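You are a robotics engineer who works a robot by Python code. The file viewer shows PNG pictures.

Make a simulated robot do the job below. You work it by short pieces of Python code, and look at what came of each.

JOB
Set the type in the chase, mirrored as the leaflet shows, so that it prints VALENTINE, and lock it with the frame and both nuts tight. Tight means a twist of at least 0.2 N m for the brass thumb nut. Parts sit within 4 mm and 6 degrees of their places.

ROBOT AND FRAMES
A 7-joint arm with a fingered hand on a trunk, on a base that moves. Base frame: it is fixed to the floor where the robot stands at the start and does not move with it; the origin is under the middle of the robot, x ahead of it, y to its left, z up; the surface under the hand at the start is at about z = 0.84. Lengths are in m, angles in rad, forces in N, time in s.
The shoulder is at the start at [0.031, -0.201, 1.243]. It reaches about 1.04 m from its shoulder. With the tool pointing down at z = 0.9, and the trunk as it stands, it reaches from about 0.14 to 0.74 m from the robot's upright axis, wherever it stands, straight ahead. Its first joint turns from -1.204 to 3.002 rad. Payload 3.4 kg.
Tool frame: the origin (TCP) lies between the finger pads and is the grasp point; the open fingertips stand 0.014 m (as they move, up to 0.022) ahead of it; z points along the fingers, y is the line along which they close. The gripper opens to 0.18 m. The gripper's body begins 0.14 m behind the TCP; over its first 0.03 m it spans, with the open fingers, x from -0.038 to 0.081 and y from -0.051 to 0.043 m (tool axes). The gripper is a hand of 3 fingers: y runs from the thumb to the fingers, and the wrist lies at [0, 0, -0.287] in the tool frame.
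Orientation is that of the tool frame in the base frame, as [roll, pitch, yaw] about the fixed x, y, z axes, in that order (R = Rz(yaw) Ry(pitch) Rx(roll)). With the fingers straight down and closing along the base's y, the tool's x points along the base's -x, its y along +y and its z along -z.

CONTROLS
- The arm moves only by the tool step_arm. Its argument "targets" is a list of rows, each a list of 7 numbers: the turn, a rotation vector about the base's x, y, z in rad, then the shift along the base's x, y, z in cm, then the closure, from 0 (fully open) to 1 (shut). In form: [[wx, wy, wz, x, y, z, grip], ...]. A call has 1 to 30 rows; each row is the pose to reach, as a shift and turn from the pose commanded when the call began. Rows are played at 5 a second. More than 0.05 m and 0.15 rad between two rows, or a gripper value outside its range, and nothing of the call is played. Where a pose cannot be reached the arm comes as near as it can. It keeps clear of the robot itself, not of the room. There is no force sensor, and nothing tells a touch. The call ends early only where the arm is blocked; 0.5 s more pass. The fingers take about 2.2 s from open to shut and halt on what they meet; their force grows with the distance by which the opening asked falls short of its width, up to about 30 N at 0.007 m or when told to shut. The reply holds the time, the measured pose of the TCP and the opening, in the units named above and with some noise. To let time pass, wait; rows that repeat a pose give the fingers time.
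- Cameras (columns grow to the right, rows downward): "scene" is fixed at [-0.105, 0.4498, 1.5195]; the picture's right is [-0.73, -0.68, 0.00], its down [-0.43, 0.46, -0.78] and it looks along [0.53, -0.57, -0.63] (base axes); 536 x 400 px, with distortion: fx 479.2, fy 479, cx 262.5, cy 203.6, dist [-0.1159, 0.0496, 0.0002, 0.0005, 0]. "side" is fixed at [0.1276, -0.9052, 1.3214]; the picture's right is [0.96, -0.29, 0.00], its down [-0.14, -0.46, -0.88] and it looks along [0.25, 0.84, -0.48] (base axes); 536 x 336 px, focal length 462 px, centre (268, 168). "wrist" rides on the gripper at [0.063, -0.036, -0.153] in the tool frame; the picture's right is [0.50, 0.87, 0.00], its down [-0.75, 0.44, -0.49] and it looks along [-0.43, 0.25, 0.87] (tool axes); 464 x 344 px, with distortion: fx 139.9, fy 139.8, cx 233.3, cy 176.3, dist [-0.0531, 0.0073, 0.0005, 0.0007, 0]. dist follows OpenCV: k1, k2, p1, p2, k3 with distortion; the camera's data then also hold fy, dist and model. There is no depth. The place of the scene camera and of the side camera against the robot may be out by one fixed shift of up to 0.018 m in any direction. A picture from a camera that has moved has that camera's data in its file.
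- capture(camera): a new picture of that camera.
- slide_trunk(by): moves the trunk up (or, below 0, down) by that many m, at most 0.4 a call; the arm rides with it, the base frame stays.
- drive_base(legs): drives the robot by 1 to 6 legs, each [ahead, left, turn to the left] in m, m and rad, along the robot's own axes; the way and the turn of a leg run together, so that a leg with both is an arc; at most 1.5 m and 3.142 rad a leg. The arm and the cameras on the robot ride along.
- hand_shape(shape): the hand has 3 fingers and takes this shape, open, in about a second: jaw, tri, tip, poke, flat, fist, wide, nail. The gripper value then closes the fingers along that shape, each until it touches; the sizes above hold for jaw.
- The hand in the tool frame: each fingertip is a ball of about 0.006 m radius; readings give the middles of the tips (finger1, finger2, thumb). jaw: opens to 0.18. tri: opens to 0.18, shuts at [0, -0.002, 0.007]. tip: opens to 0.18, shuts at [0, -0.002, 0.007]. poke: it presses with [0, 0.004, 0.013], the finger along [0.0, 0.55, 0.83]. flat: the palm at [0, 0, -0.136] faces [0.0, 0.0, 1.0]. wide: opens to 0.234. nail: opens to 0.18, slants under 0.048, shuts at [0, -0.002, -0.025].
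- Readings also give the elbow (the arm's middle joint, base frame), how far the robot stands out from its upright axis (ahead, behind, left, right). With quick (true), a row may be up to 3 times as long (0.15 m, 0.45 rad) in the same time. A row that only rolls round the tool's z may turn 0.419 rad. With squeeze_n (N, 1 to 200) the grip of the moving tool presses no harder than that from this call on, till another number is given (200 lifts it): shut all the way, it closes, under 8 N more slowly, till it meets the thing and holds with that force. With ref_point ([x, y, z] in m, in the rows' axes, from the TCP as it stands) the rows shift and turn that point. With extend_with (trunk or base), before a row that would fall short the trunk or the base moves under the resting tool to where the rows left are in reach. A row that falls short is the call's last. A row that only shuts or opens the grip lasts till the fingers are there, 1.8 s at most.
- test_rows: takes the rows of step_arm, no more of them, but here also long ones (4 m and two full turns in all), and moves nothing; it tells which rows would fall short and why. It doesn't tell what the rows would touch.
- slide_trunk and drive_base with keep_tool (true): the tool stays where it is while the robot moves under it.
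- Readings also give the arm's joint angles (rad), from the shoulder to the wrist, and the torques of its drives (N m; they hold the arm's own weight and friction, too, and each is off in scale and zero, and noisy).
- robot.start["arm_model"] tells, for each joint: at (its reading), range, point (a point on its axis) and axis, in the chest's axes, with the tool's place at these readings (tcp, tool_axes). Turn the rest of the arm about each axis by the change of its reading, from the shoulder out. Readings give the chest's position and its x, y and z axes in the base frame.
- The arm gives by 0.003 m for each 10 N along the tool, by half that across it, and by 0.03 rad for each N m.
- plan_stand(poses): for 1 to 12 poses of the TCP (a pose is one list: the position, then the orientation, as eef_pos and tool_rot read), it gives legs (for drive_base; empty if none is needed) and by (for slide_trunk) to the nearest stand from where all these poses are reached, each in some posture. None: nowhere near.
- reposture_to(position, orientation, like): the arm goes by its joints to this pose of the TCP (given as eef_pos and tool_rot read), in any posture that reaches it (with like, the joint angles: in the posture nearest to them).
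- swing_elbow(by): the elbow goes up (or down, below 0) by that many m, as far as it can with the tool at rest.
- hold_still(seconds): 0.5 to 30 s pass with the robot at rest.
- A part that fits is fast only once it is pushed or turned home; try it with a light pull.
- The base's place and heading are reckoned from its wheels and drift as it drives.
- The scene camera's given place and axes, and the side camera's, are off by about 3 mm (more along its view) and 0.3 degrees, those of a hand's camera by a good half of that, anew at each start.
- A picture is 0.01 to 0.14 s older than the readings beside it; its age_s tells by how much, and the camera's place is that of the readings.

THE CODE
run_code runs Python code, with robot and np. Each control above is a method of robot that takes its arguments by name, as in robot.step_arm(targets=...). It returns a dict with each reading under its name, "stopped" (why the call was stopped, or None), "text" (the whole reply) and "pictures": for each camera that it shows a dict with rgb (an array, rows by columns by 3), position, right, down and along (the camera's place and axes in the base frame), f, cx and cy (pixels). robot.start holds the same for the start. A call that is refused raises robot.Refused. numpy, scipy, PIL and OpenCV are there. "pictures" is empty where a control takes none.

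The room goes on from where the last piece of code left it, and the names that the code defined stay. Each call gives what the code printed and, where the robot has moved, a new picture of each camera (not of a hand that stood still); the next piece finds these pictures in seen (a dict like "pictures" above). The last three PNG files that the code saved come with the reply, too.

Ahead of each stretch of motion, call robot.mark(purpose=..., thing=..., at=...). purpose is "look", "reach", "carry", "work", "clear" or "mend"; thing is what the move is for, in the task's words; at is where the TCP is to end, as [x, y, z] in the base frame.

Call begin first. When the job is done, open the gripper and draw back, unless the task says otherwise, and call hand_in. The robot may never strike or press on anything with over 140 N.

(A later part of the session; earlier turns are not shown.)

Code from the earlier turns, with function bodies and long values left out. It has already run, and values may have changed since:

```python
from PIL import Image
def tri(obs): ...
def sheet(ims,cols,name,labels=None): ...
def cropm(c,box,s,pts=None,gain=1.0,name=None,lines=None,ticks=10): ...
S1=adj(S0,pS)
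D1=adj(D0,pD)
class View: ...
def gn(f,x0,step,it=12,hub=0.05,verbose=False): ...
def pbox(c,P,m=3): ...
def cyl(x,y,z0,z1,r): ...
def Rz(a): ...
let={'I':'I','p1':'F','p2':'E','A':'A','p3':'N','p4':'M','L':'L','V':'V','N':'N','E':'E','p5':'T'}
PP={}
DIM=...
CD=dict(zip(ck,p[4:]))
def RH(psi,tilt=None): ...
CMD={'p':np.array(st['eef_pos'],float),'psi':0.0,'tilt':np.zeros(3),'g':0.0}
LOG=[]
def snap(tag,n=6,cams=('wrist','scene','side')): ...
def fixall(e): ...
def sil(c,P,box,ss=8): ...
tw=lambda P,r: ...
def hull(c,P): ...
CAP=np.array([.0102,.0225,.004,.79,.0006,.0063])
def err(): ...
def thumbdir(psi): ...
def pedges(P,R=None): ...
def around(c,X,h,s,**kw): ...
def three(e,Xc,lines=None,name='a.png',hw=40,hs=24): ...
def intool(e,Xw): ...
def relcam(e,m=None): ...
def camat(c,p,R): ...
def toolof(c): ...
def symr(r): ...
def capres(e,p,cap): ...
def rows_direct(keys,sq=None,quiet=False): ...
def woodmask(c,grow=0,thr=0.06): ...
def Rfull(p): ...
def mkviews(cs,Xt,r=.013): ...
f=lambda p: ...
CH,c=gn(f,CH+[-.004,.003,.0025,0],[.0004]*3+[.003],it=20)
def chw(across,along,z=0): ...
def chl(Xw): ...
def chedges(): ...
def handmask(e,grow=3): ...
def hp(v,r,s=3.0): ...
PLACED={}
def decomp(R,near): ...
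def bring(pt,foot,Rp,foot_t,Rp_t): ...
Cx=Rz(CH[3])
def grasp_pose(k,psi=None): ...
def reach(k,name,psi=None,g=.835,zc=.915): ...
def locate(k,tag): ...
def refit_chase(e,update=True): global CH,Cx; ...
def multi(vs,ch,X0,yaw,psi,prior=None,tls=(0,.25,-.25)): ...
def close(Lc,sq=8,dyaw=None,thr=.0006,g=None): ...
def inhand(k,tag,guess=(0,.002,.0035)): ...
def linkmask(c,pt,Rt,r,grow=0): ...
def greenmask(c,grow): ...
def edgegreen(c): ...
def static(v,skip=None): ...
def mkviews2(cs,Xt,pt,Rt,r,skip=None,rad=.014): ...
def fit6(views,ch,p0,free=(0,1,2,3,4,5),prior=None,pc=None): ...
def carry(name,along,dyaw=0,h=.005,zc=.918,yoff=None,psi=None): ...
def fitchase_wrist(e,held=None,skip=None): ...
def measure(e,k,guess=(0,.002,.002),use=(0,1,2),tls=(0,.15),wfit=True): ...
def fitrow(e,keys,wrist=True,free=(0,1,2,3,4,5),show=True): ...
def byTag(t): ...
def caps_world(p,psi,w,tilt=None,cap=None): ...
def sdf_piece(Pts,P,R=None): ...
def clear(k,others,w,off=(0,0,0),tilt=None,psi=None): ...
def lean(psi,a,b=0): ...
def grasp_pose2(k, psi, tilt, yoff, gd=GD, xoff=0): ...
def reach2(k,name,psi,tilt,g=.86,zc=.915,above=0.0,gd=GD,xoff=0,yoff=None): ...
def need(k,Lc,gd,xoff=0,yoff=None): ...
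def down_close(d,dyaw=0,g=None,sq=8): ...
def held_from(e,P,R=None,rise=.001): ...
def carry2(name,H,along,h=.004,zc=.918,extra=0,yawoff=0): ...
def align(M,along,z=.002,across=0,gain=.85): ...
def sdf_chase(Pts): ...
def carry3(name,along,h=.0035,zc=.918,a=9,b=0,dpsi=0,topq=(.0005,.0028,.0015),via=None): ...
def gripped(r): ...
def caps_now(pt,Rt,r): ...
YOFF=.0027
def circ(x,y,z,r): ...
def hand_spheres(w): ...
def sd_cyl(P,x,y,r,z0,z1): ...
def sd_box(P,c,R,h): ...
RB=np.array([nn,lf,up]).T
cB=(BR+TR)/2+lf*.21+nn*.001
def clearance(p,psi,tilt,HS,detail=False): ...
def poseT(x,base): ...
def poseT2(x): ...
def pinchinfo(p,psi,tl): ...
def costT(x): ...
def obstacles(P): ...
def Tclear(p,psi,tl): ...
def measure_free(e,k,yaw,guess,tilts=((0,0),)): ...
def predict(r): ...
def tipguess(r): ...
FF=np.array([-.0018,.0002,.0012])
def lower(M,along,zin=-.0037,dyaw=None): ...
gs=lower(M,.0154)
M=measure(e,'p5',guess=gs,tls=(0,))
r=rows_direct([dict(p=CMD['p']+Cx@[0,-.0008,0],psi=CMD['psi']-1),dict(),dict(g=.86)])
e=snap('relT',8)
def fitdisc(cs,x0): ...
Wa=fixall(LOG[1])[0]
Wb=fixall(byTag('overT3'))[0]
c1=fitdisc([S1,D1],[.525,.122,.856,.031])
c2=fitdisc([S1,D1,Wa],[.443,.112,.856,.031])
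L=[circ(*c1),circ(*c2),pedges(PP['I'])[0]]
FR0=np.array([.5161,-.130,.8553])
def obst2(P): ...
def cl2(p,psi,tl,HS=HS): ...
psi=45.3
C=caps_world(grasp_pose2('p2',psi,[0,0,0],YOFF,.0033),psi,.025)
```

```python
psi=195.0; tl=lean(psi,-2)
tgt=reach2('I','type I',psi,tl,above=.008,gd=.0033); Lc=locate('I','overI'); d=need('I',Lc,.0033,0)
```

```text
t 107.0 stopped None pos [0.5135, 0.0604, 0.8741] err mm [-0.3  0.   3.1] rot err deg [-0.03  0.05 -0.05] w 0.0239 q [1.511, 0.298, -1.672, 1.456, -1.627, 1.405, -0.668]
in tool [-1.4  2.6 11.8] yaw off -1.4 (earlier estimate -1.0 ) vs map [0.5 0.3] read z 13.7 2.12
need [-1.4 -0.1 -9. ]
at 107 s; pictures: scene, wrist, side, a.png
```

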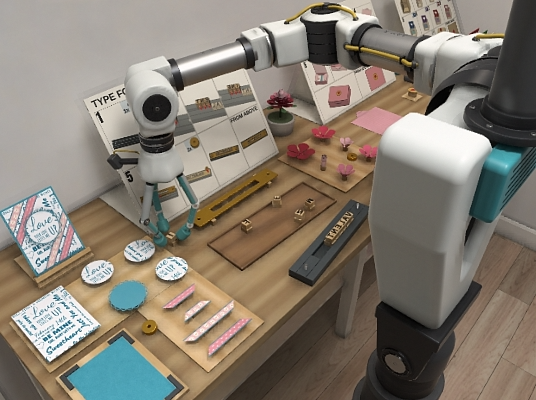

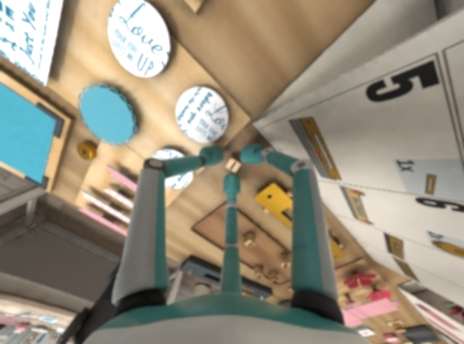

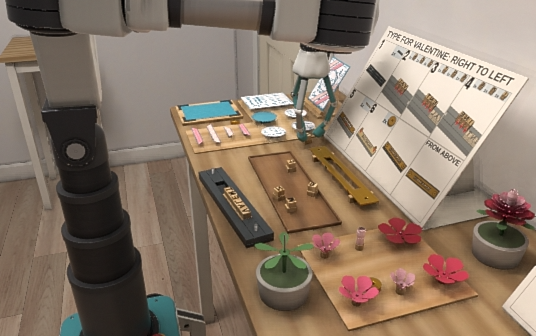

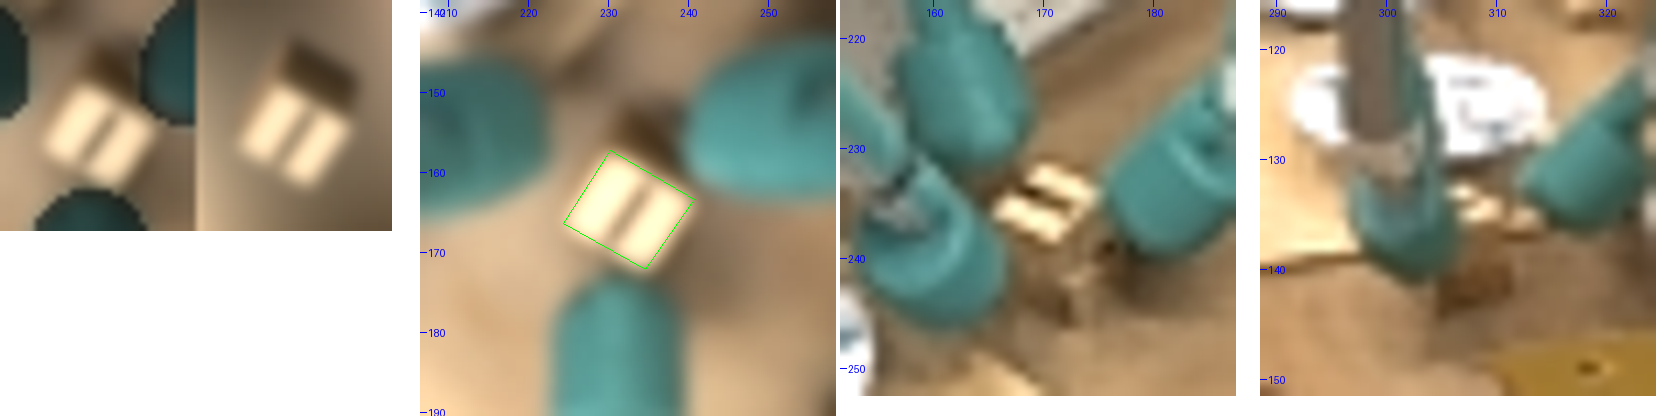

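```python
r=down_close(d,dyaw=-1)
if gripped(r):
    tq,a=predict(r); print(tq,a); p0=CMD['p']
    carry3('type I',.0318+.004,h=.0045,a=a,b=-1,dpsi=-1.5,topq=tq,via=[dict(p=p0+[-.004,-.002,.028],v=.013),dict(p=p0+[-.03,-.018,.055],v=.03)]); e=snap('hoverI',8); M=measure(e,'I',guess=tipguess(e['r']),tls=(0,.12))
```

```text
t 108.8 stopped None pos [0.5103, 0.0605, 0.8633] err mm [-2.1  0.2  1.2] rot err deg [ 0.06 -0.08  0.04] w 0.013 q [1.499, 0.298, -1.679, 1.461, -1.637, 1.393, -0.644]
[[0.0121, 0.0058, 0.007], [-0.0126, 0.0053, 0.0067], [-0.0004, -0.0122, 0.007]]
finger gap 24.7
(0.0006, np.float64(0.0014999999999999996), 0.0019) 6.5
t 112.8 stopped None pos [0.2658, -0.1305, 0.8865] err mm [-2.2  1.6  3.2] rot err deg [ 0.05 -0.03 -0.21] w 0.0127 q [1.562, 0.744, -1.791, 2.424, -1.799, 1.548, 0.014]
[[0.0121, 0.0058, 0.007], [-0.0121, 0.0063, 0.0065], [-0.0004, -0.0122, 0.007]]
camfix [ 0.6 -0.5 -0.7  8.2] tcp [-0.6 39.8 28.8] read [-0.8 39.  30.3]
top [-0.7 37.3 27.5] foot [-0.7 35.5  5.5] yaw -1.1 tilt [-4.8 -0. ] 1.563 tool [-0.2  2.3  1.6]
at 113 s; pictures: scene, wrist, side, b.png, a.png
```

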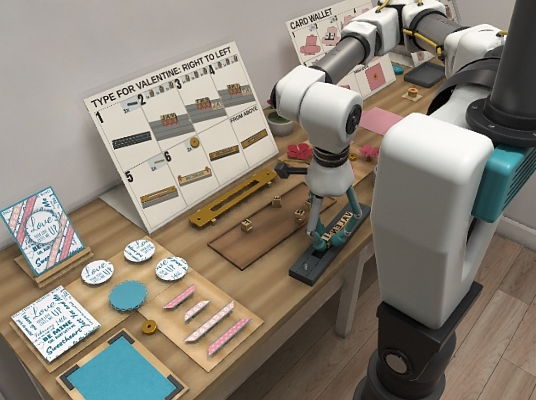

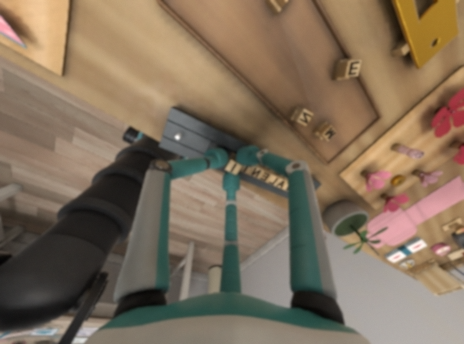

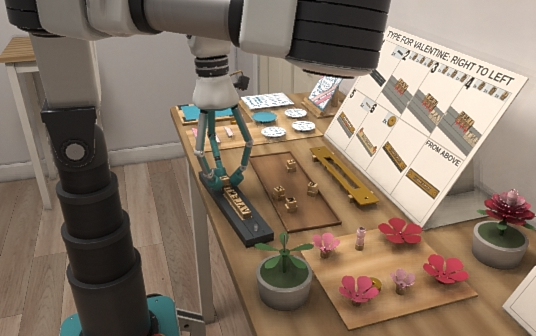

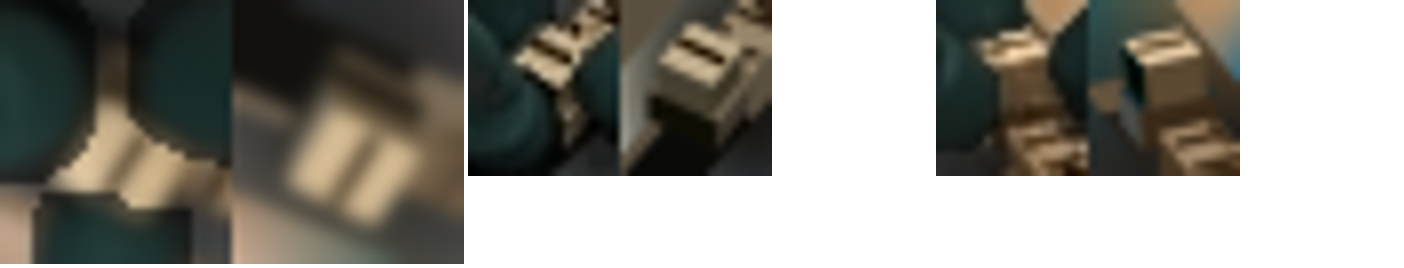

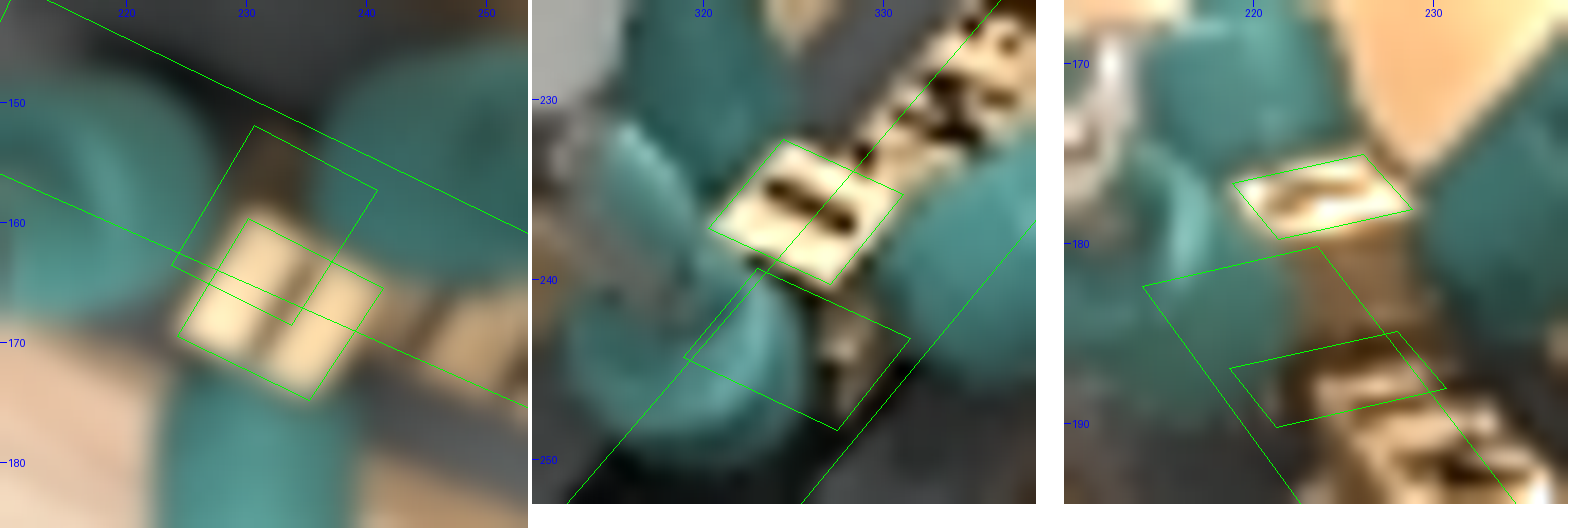

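```python
gs=align(M,.0343,z=.002,gain=.7); e=snap('hoverI2',8); M=measure(e,'I',guess=gs,tls=(0,))
```

```text
t 113.8 stopped None pos [0.2663, -0.1347, 0.8819] err mm [-2.9  0.4  1.9] rot err deg [0.24 0.05 0.17] w 0.0121 q [1.552, 0.827, -1.789, 2.436, -1.812, 1.487, -0.075]
187.5 [-3.  -1.3 -0. ] [[0.0124, 0.0072, 0.008], [-0.012, 0.0071, 0.0079], [-0.0004, -0.0122, 0.007]]
camfix [ 0.6 -0.3 -0.5  7.2] tcp [-0.4 36.3 24.8] read [-0.9 34.7 25.7]
top [-0.1 33.7 23.2] foot [-0.4 33.4  1.2] yaw -1.3 tilt [-0.7  0.7] 1.69 tool [0.3 2.5 1.7]
at 114 s; pictures: scene, wrist, side, b.png, a.png
```

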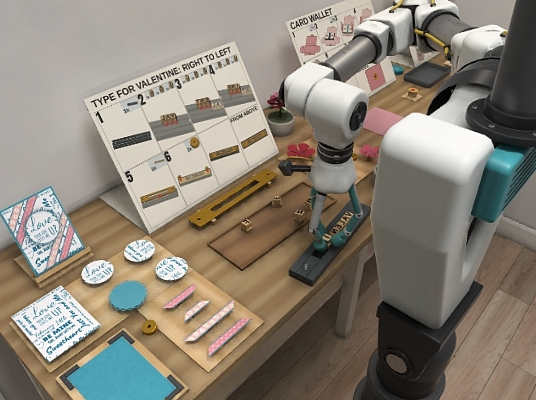

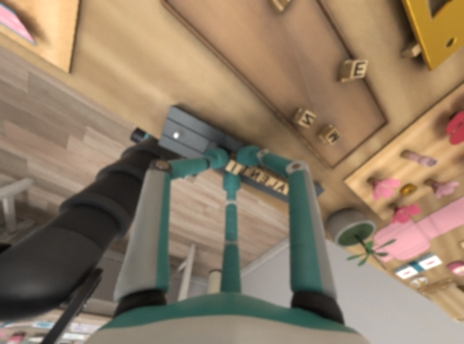

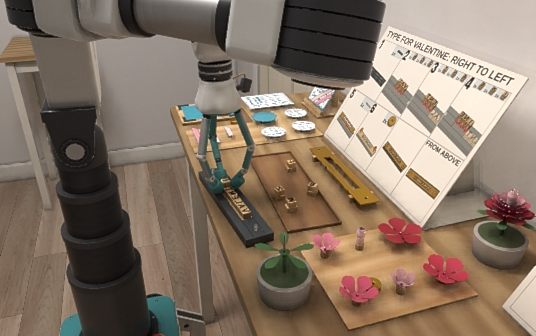

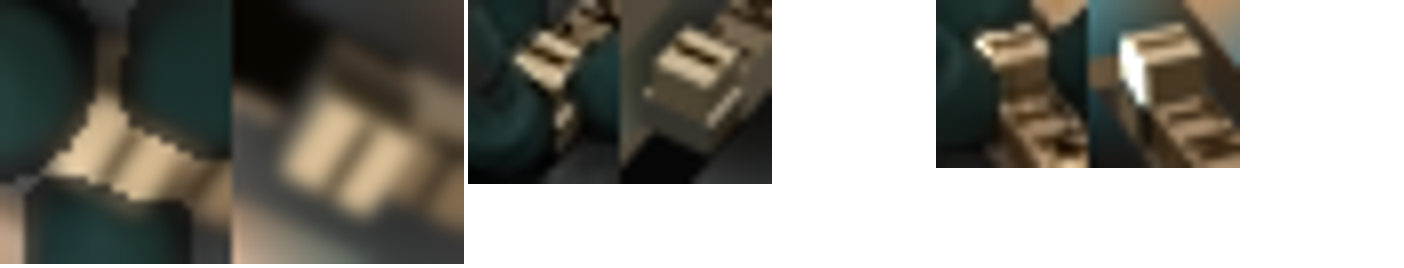

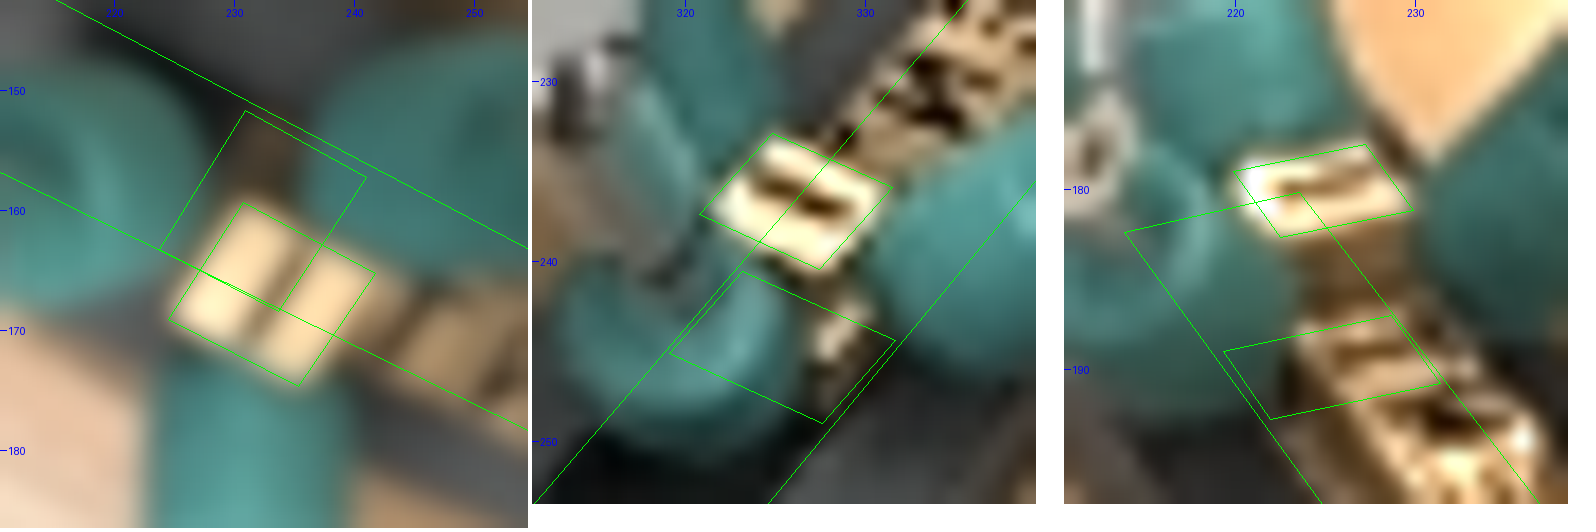

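```python
gs=lower(M,.0314,zin=-.0026); e=snap('inI',8); M=measure(e,'I',guess=gs,tls=(0,))
```

```text
t 115.6 stopped None pos [0.2678, -0.1355, 0.8791] err mm [-1.9  1.7  2.9] rot err deg [0.37 0.08 0.02] w 0.0122 q [1.548, 0.841, -1.794, 2.431, -1.819, 1.478, -0.106]
[[0.0123, 0.006, 0.0069], [-0.0129, 0.0067, 0.008], [-0.0004, -0.0122, 0.007]]
camfix [ 0.2 -0.7  0.3  7.8] tcp [ 0.6 34.4 21.8] read [ 0.5 33.7 22.9]
top [ 0.1 31.9 20.5] foot [ 0.  32.5 -1.5] yaw 1.5 tilt [1.5 0.1] 2.022 tool [-0.5  2.4  1.4]
at 116 s; pictures: scene, wrist, side, b.png, a.png
```

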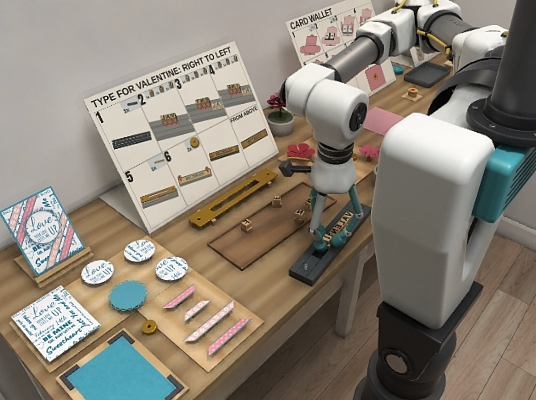

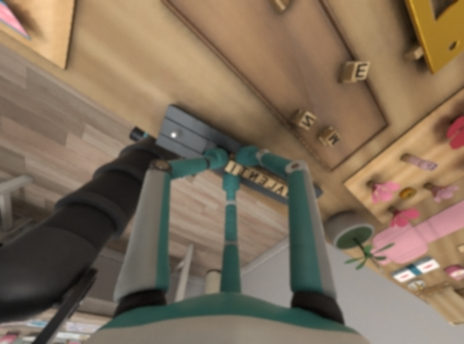

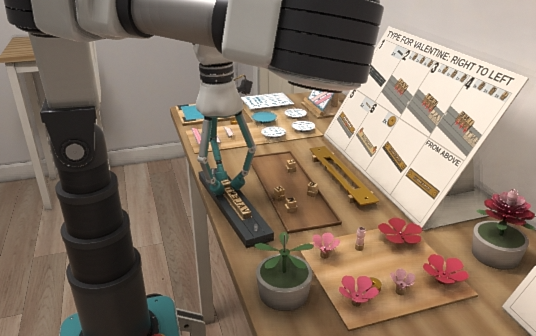

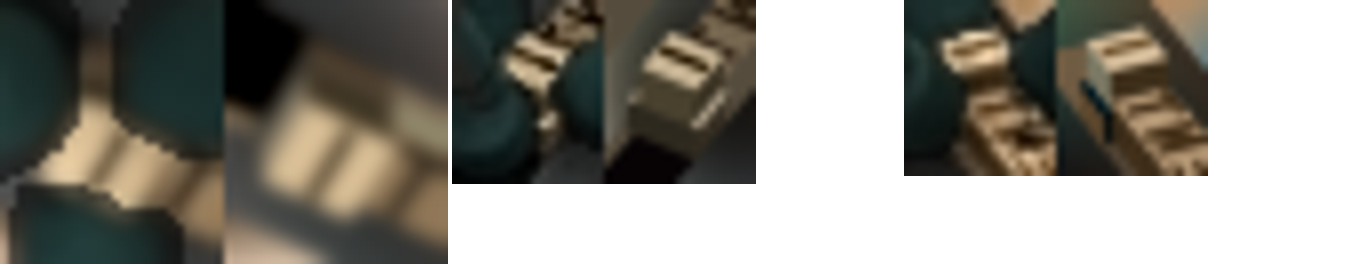

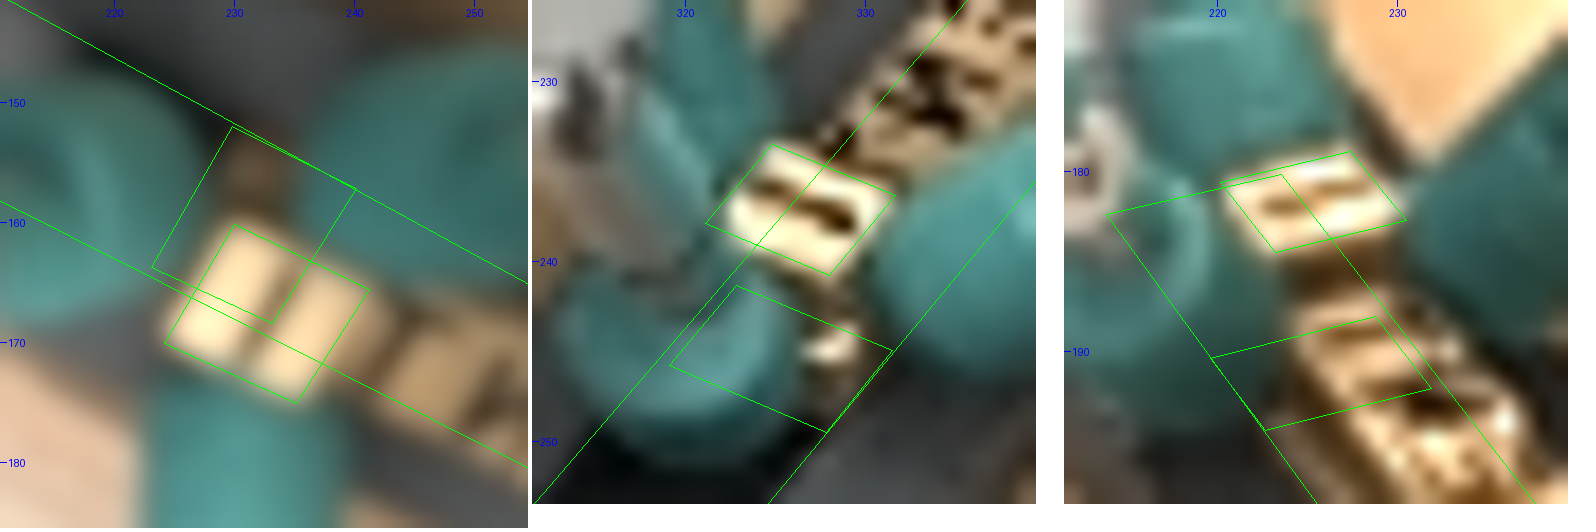

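```python
r=rows_direct([dict(p=CMD['p']+[0,0,-.0006]),dict(g=.86)]); print(r['fingertips'])
PLACED['I']=np.r_[chw(0,.032,-.0096),CH[3]]
e=snap('relI',8); fitrow(e,['I'])
```

```text
t 117.0 stopped None pos [0.2689, -0.136, 0.8786] err mm [-0.8  1.2  3. ] rot err deg [0.48 0.09 0.03] w 0.0253 q [1.545, 0.843, -1.796, 2.431, -1.822, 1.477, -0.108]
[[0.0121, 0.01, 0.0047], [-0.0123, 0.0098, 0.0058], [0.0005, -0.0186, 0.0072]]
I top [-2.7 32.8 11.4] foot [ -4.4  29.5 -10.3] yaw -2.4 tilt [-8.8  4.3] 5.45
at 117 s; pictures: scene, wrist, side, a.png
```

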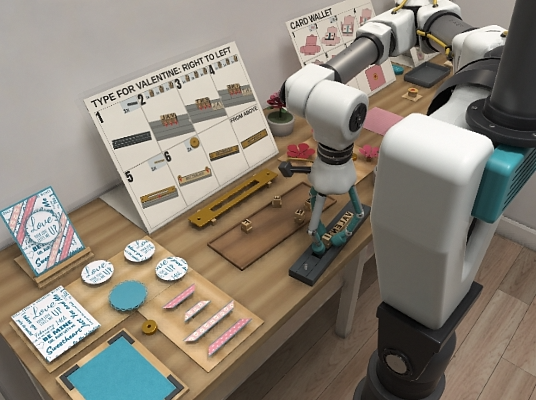

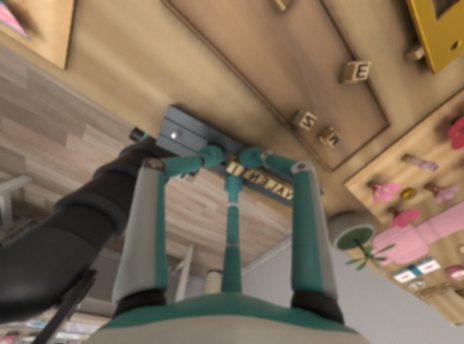

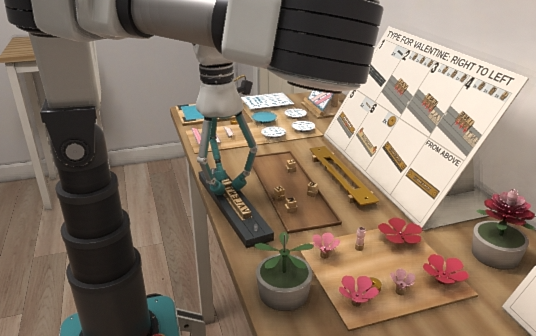

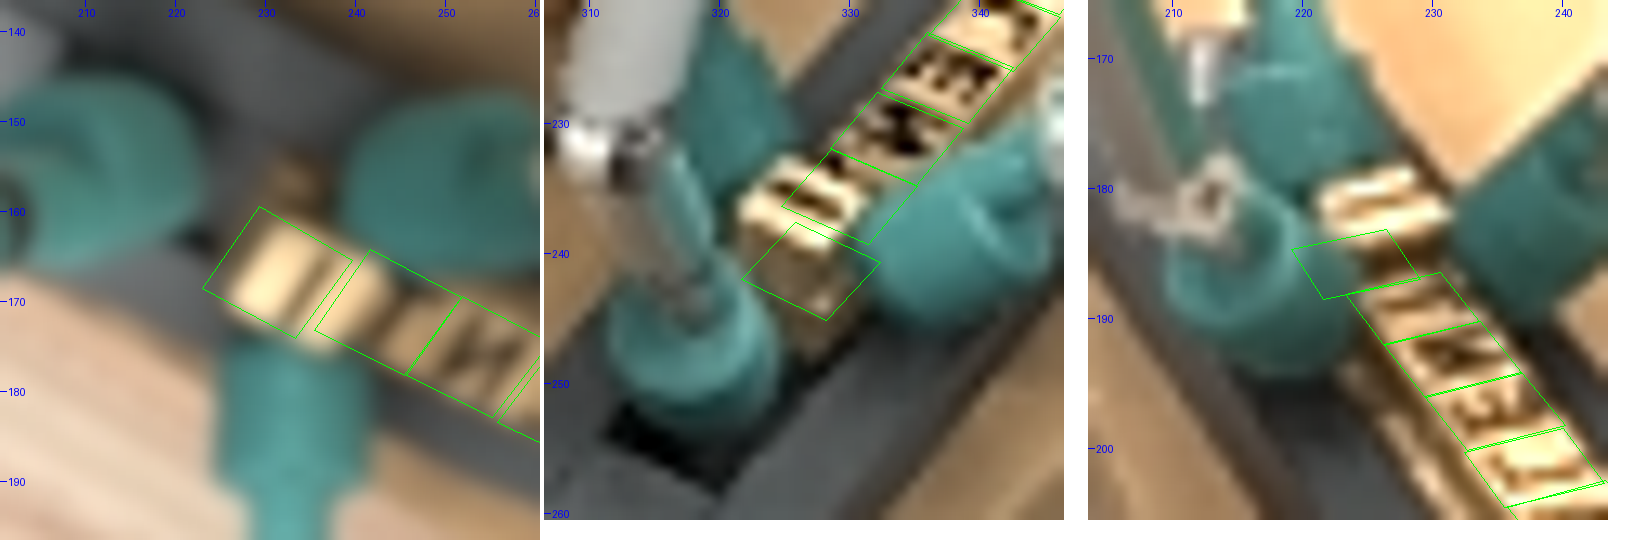

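```python
robot.mark(purpose='mend',thing='type I',at=(CMD['p']+FF).tolist())
r=rows_direct([dict(g=.84)]); print(r['fingertips'])
e=snap('relI2',8); Wx,Sx,Dx=fixall(e); Xc=chw(0,.03,.012)
sheet([around(Wx,Xc,22,12,gain=1.5),around(Sx,Xc,15,17,gain=1.7),around(Dx,Xc,15,17,gain=1.6)],3,'a.png')
```

```text
t 117.8 stopped None pos [0.2682, -0.1367, 0.8792] err mm [-1.5  0.5  3.6] rot err deg [0.37 0.08 0.02] w 0.0274 q [1.545, 0.843, -1.796, 2.433, -1.824, 1.478, -0.108]
[[0.0135, 0.012, 0.0072], [-0.0132, 0.0122, 0.0055], [0.0005, -0.0213, 0.0069]]
at 118 s; pictures: scene, wrist, side, a.png
```

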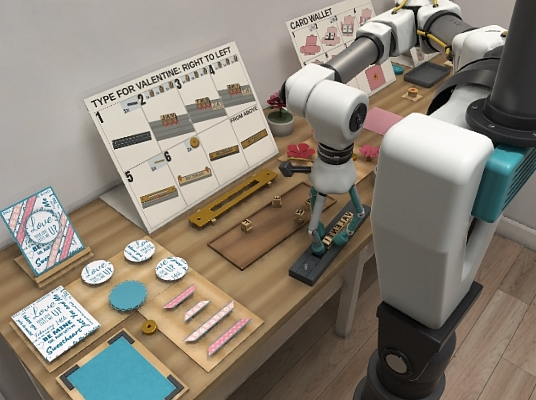

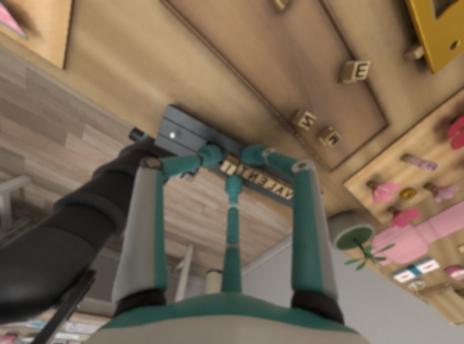

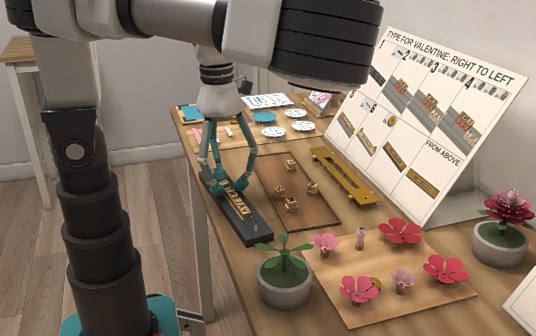

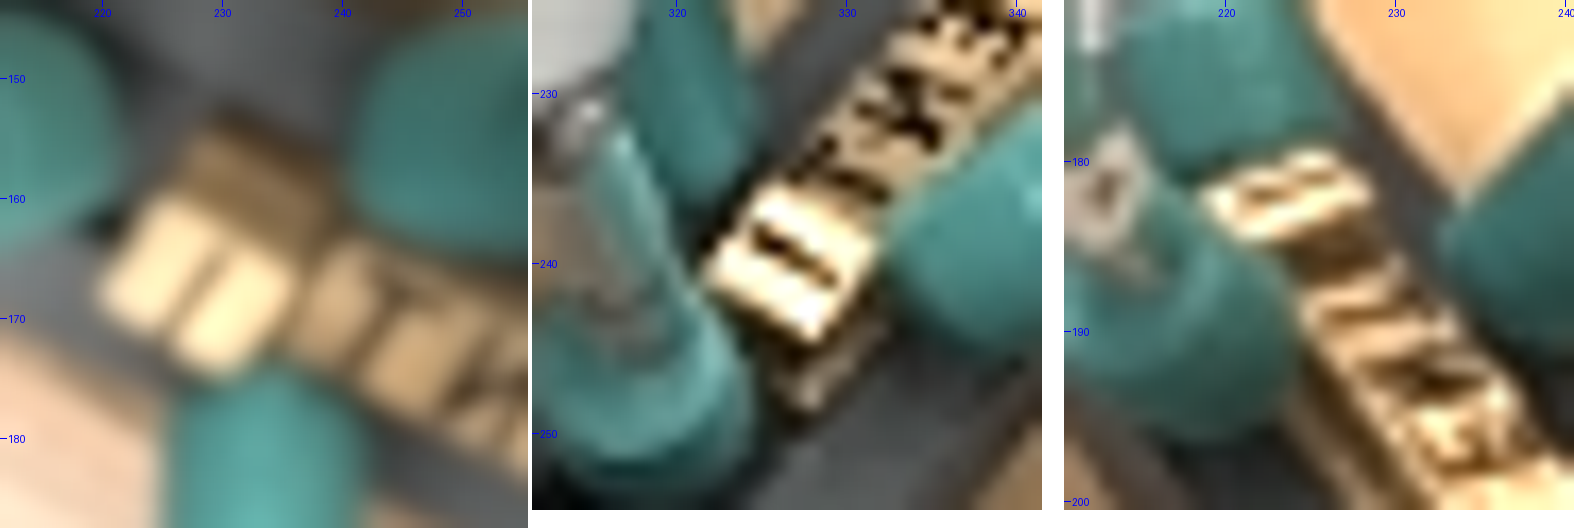

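```python
PLACED.pop('I',None)
def fitloose(e,k,X0,tilts):
    Wx,Sx,Dx=fixall(e); Wc,pc,v=fitchase_wrist(e,cyl(X0[0],X0[1],X0[2]-.023,X0[2]+.002,.016)); pt,Rt=toolof(Wc)
    vs=mkviews2([Wc,Sx,Dx],X0,pt,Rt,e['r'],rad=.017)
    res_=[fit6(vs,let[k],[*X0,CH[3],*(Cx@[tx,ty,0])[:2]]) for tx,ty in tilts]
    for p,c in sorted(res_,key=lambda o:o[1])[:2]: print(round(c,2),'top',(chl(p[:3])*1000).round(1),'foot',(chl(p[:3]-Rfull(p)@[0,0,.022])*1000).round(1),'yaw',np.degrees(p[3]-CH[3]).round(1),'tilt',(Cx.T@np.r_[np.degrees(p[4:]),0]).round(1))
    p,c=min(res_,key=lambda o:o[1]); fit6(vs,let[k],p); foot=p[:3]-Rfull(p)@[0,0,.022]; L=pedges(np.r_[foot,0],Rfull(p))
    print('corners',[(chl(q)*1000).round(1).tolist() for q in L[2][:4]],'tcp',(chl(pt)*1000).round(1))
    C=caps_now(pt,Rt,e['r'])
    for c_ in C: print('cap low',(chl(c_[c_[:,2].argmin()])*1000).round(1),'piece',round(sdf_piece(c_,foot,Rfull(p))*1000,1),'row',round(min(sdf_piece(c_,P) for P in PLACED.values())*1000,1))
    Xc=X0-[0,0,.008]; hl=lambda c:[hull(c,c_) for c_ in C]
    sheet([around(Wc,Xc,26,10,gain=1.5,lines=L[::2]+hl(Wc)),around(Sx,Xc,18,14,gain=1.7,lines=L[::2]+hl(Sx)),around(Dx,Xc,18,14,gain=1.6,lines=L[::2]+hl(Dx))]+[x.show(7) for x in vs],3,'a.png')
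    return dict(pt=pt,Rt=Rt,p=p,foot=foot,R=Rfull(p))
X0,rr=tri([(Sx,(326.5,239.7)),(Dx,(223.3,182.2))]); print(chl(X0)*1000,rr)
M=fitloose(e,'I',X0,[(0,-.2),(-.1,-.1),(.1,-.3),(0,0)])
```

```text
[-2.6839 35.9416 18.053 ] [array([0.06, 0.05]), array([ 0.06, -0.04])]
2.59 top [-2.8 35.9 18. ] foot [ 0.9 33.2 -3.5] yaw -0.5 tilt [-7.1 -9.7  0. ]
2.6 top [-2.8 35.8 18. ] foot [ 1.4 33.3 -3.5] yaw -0.3 tilt [ -6.7 -10.9   0. ]
corners [[10.7, 41.1, -2.8], [10.4, 25.2, -0.9], [-8.8, 25.2, -4.2], [-8.5, 41.1, -6.1]] tcp [ 0.8 33.3 20. ]
cap low [21. 17.  2.] piece 4.8 row 1.5
cap low [-18.1  16.5   3.1] piece 1.6 row -0.5
cap low [ 1.3 62.1 -0.1] piece 6.1 row 25.6
at 118 s; pictures: a.png
```

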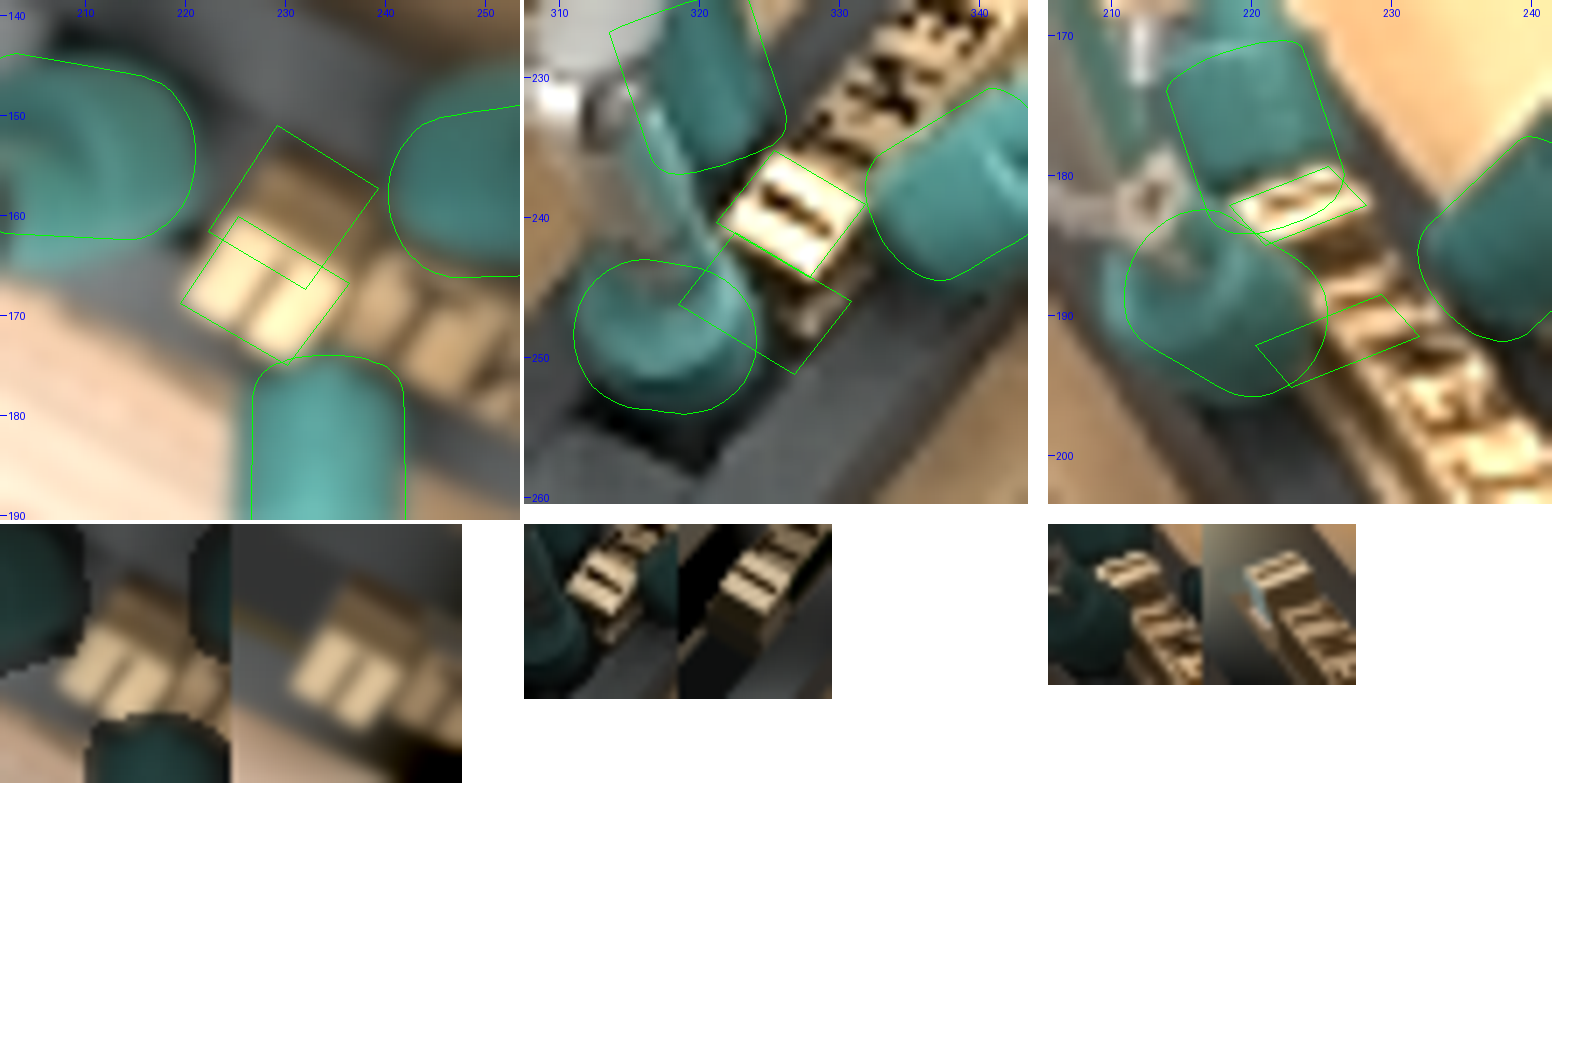

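```python
r=rows_direct([dict(p=CMD['p']+[0,0,.002]),dict()]); print(r['fingertips'],r['joint torques'],LOG[-1]['r']['joint torques'])
e=snap('relI3',8); M=fitloose(e,'I',M['p'][:3],[(-.1,-.17),(0,0)])
```

```text
t 118.7 stopped None pos [0.2665, -0.1366, 0.8785] err mm [-3.2  0.6  0.9] rot err deg [0.37 0.08 0.14] w 0.0284 q [1.546, 0.843, -1.794, 2.436, -1.822, 1.478, -0.106]
[[0.0179, 0.0101, 0.0064], [-0.0173, 0.0101, 0.0069], [0.0005, -0.0213, 0.0069]] [14.83, 1.47, 6.52, 2.0, 0.62, 0.05, -0.03] [14.1, 1.49, 6.46, 2.21, 0.48, 0.06, -0.12]
2.58 top [-3.3 36.  17.4] foot [ 0.4 32.7 -4.1] yaw -1.5 tilt [-8.6 -9.7  0. ]
2.59 top [-3.3 36.  17.4] foot [ 0.5 32.7 -4. ] yaw -1.5 tilt [ -8.6 -10.1   0. ]
corners [[10.3, 40.5, -3.6], [9.6, 24.7, -1.2], [-9.5, 24.9, -4.6], [-8.9, 40.8, -6.9]] tcp [-0.8 33.2 20.7]
cap low [23.6 18.9  3.5] piece 7.5 row 4.3
cap low [-23.9  18.5   2.3] piece 4.1 row 4.7
cap low [-0.2 62.   0.6] piece 5.8 row 25.6
at 119 s; pictures: scene, wrist, side, a.png
```

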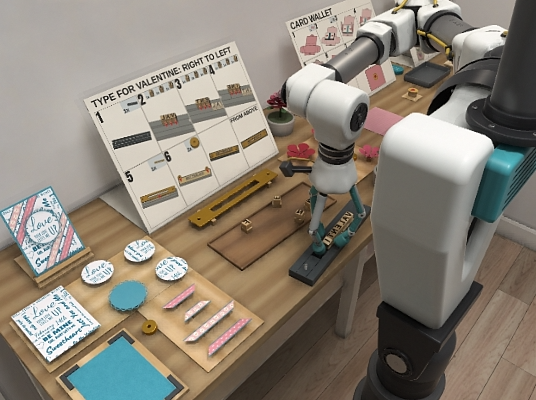

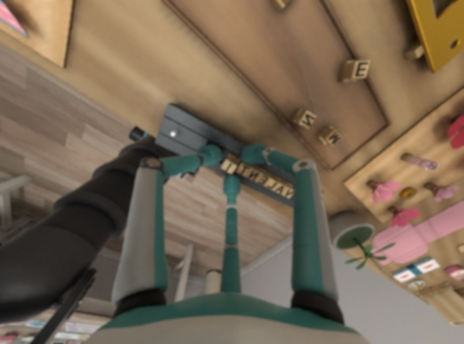

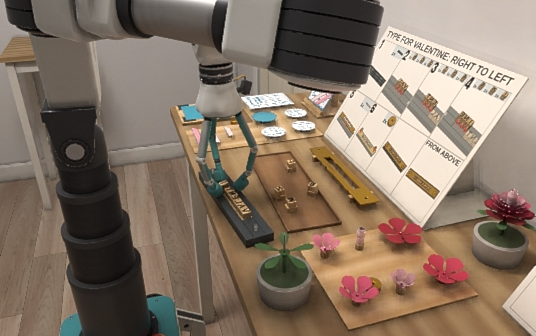

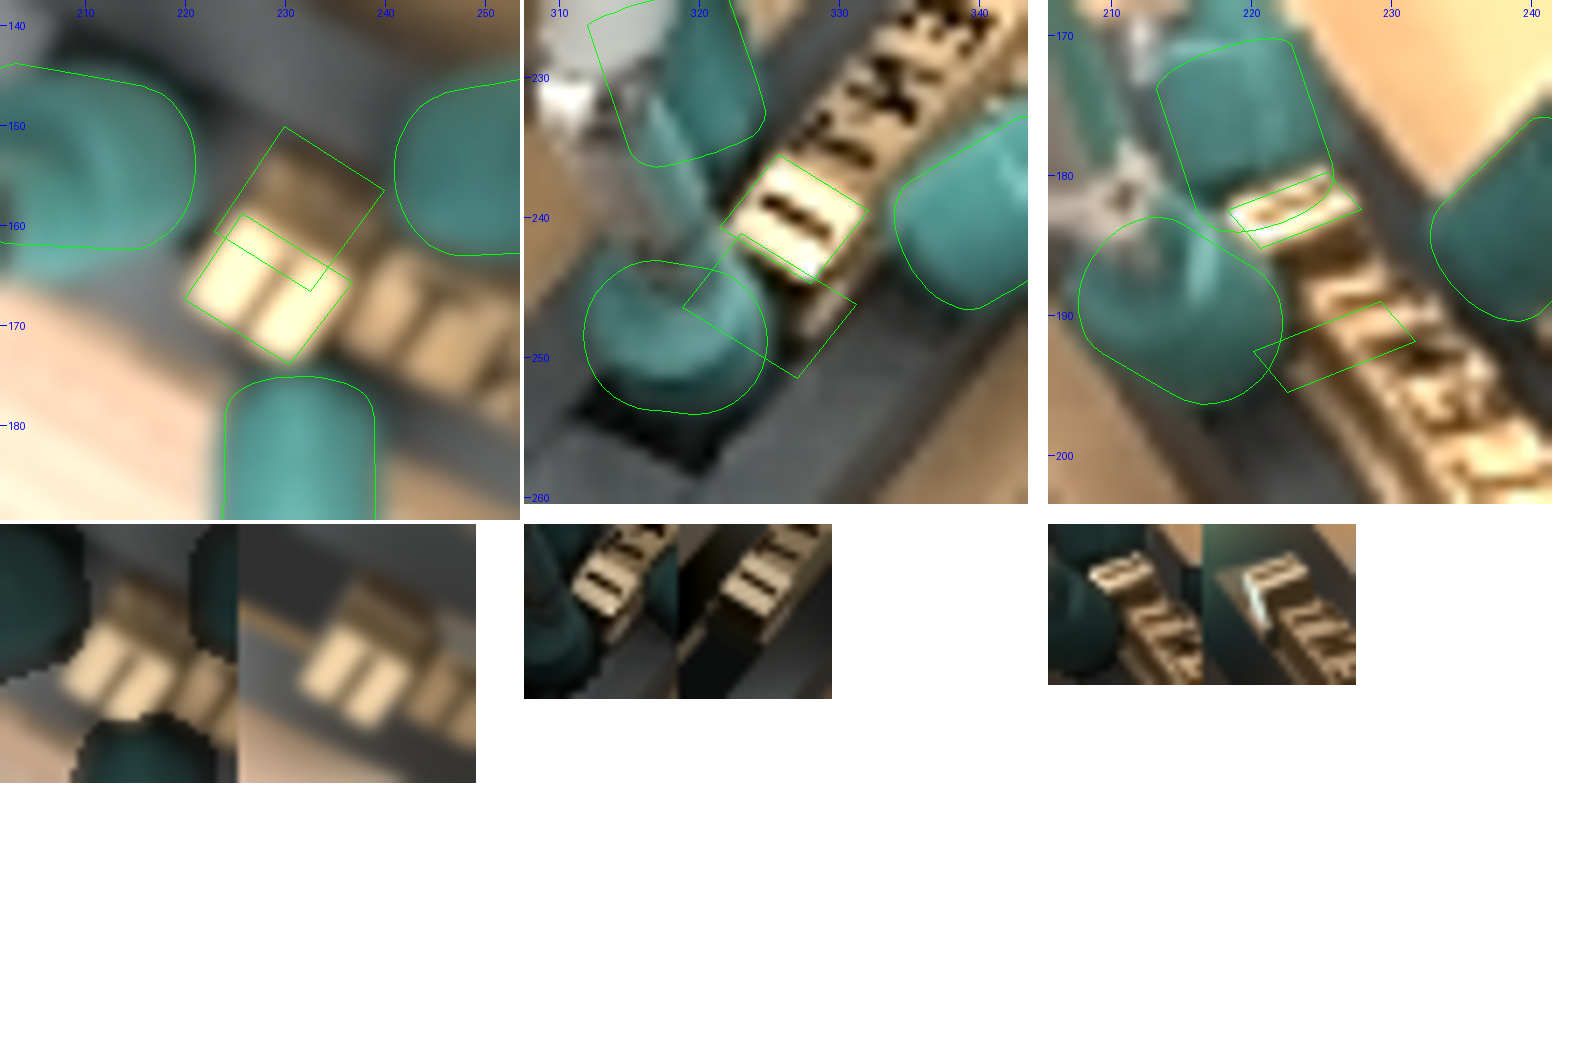

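```python
print(DIM,CD,CAP,let)
print({k:(v.round(4) if hasattr(v,'round') else v) for k,v in M.items() if k!='e'})
e=snap('I_now',8)
three(e,chw(0,.033,.012),hw=40,hs=24)
```

```text
{'W': 0.016, 'Df': np.float64(0.01945559665860231), 'Hf': np.float64(0.010270587583669586), 'Wn': 0.0158, 'Dn': np.float64(0.015098023808364402), 'H': np.float64(0.02202293801854876), 'hh': np.float64(0.006317339998980244), 'sw': np.float64(0.0017244812186108895), 'lh': np.float64(0.001532922436721537)} {'L': np.float64(0.2595096916824598), 'B': np.float64(0.051830082128396876), 'Hc': np.float64(0.016813968259401586), 'Lh': np.float64(0.14527072244807981), 'Bh': np.float64(0.02095334826849526), 'Dp': np.float64(0.009012777678029958), 'sp': np.float64(0.22115013239986558), 'sr': np.float64(0.001672960466606375), 'sh': np.float64(0.011394569713929138)} [0.0102 0.0225 0.004  0.79   0.0006 0.0063] {'I': 'I', 'p1': 'F', 'p2': 'E', 'A': 'A', 'p3': 'N', 'p4': 'M', 'L': 'L', 'V': 'V', 'N': 'N', 'E': 'E', 'p5': 'T'}
{'pt': array([ 0.2666, -0.1362,  0.8769]), 'Rt': array([[ 0.9885,  0.1496,  0.023 ],
       [ 0.1505, -0.9876, -0.045 ],
       [ 0.0159,  0.0479, -0.9987]]), 'p': array([ 0.2637, -0.1338,  0.8736,  0.1185, -0.1243, -0.1885]), 'foot': array([ 0.2679, -0.1365,  0.8522]), 'R': array([[ 0.9768, -0.1045, -0.1869],
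       [ 0.1289,  0.984 ,  0.1232],
       [ 0.171 , -0.1445,  0.9746]])}
at 119 s; pictures: a.png
```

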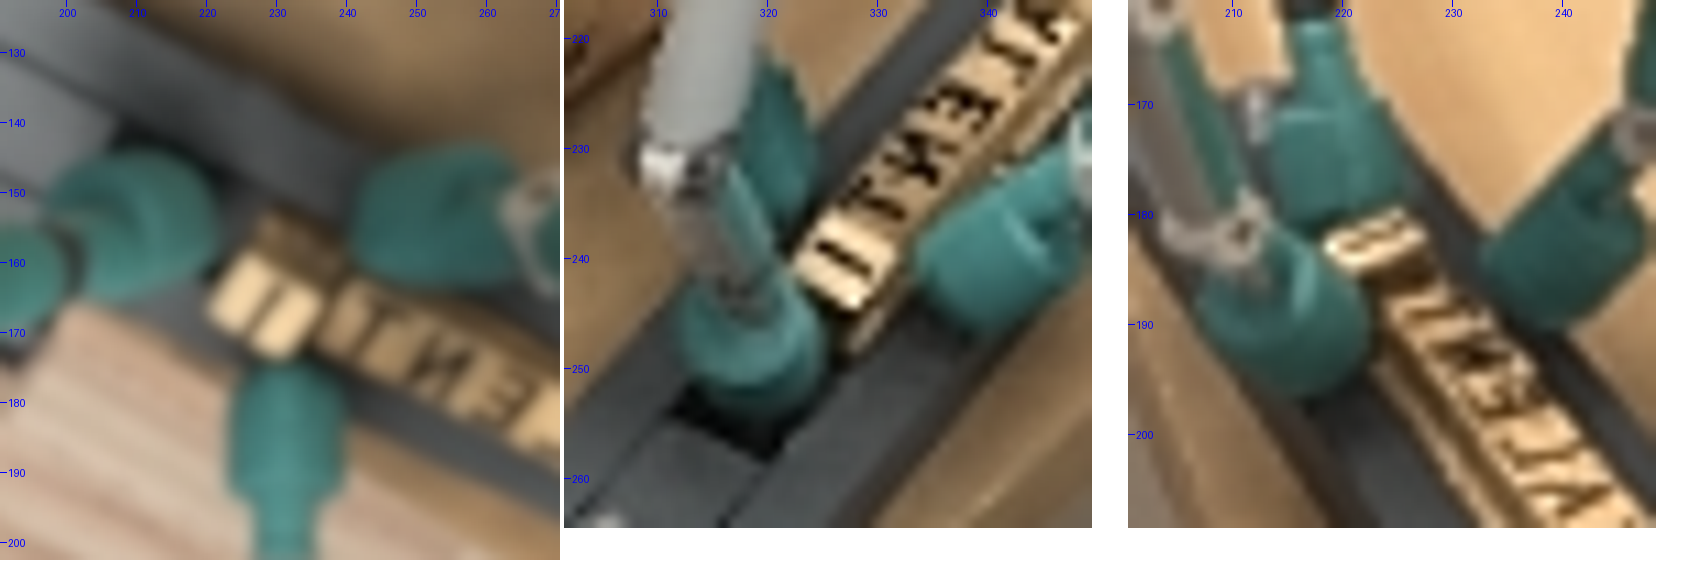

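```python
M=fitloose(e,'I',M['p'][:3],[(-8,-9),(0,-9),(-8,0)])
Wx,Sx,Dx=fixall(e)
Image.fromarray(np.clip(Sx['rgb'],0,255).astype('uint8')).resize((1340,1000),Image.BICUBIC).save('b.png')
Image.fromarray(np.clip(Dx['rgb'],0,255).astype('uint8')).resize((1340,840),Image.BICUBIC).save('c.png')
```

```text
2.52 top [-3.3 36.  17.4] foot [ 0.5 33.  -4.1] yaw -1.4 tilt [-460.4 -570.1    0. ]
8.21 top [-0.2 42.2 24.4] foot [-4.  23.1 14. ] yaw 1.2 tilt [-413.9   81.6    0. ]
corners [[10.3, 40.8, -3.4], [9.8, 24.9, -1.3], [-9.4, 25.2, -4.7], [-8.8, 41.0, -6.8]] tcp [-0.7 33.4 20.9]
cap low [23.7 19.   3.7] piece 7.7 row 4.5
cap low [-23.9  18.6   2.5] piece 4.0 row 4.6
cap low [-0.1 62.1  0.8] piece 5.8 row 25.7
at 119 s; pictures: a.png, b.png, c.png
```

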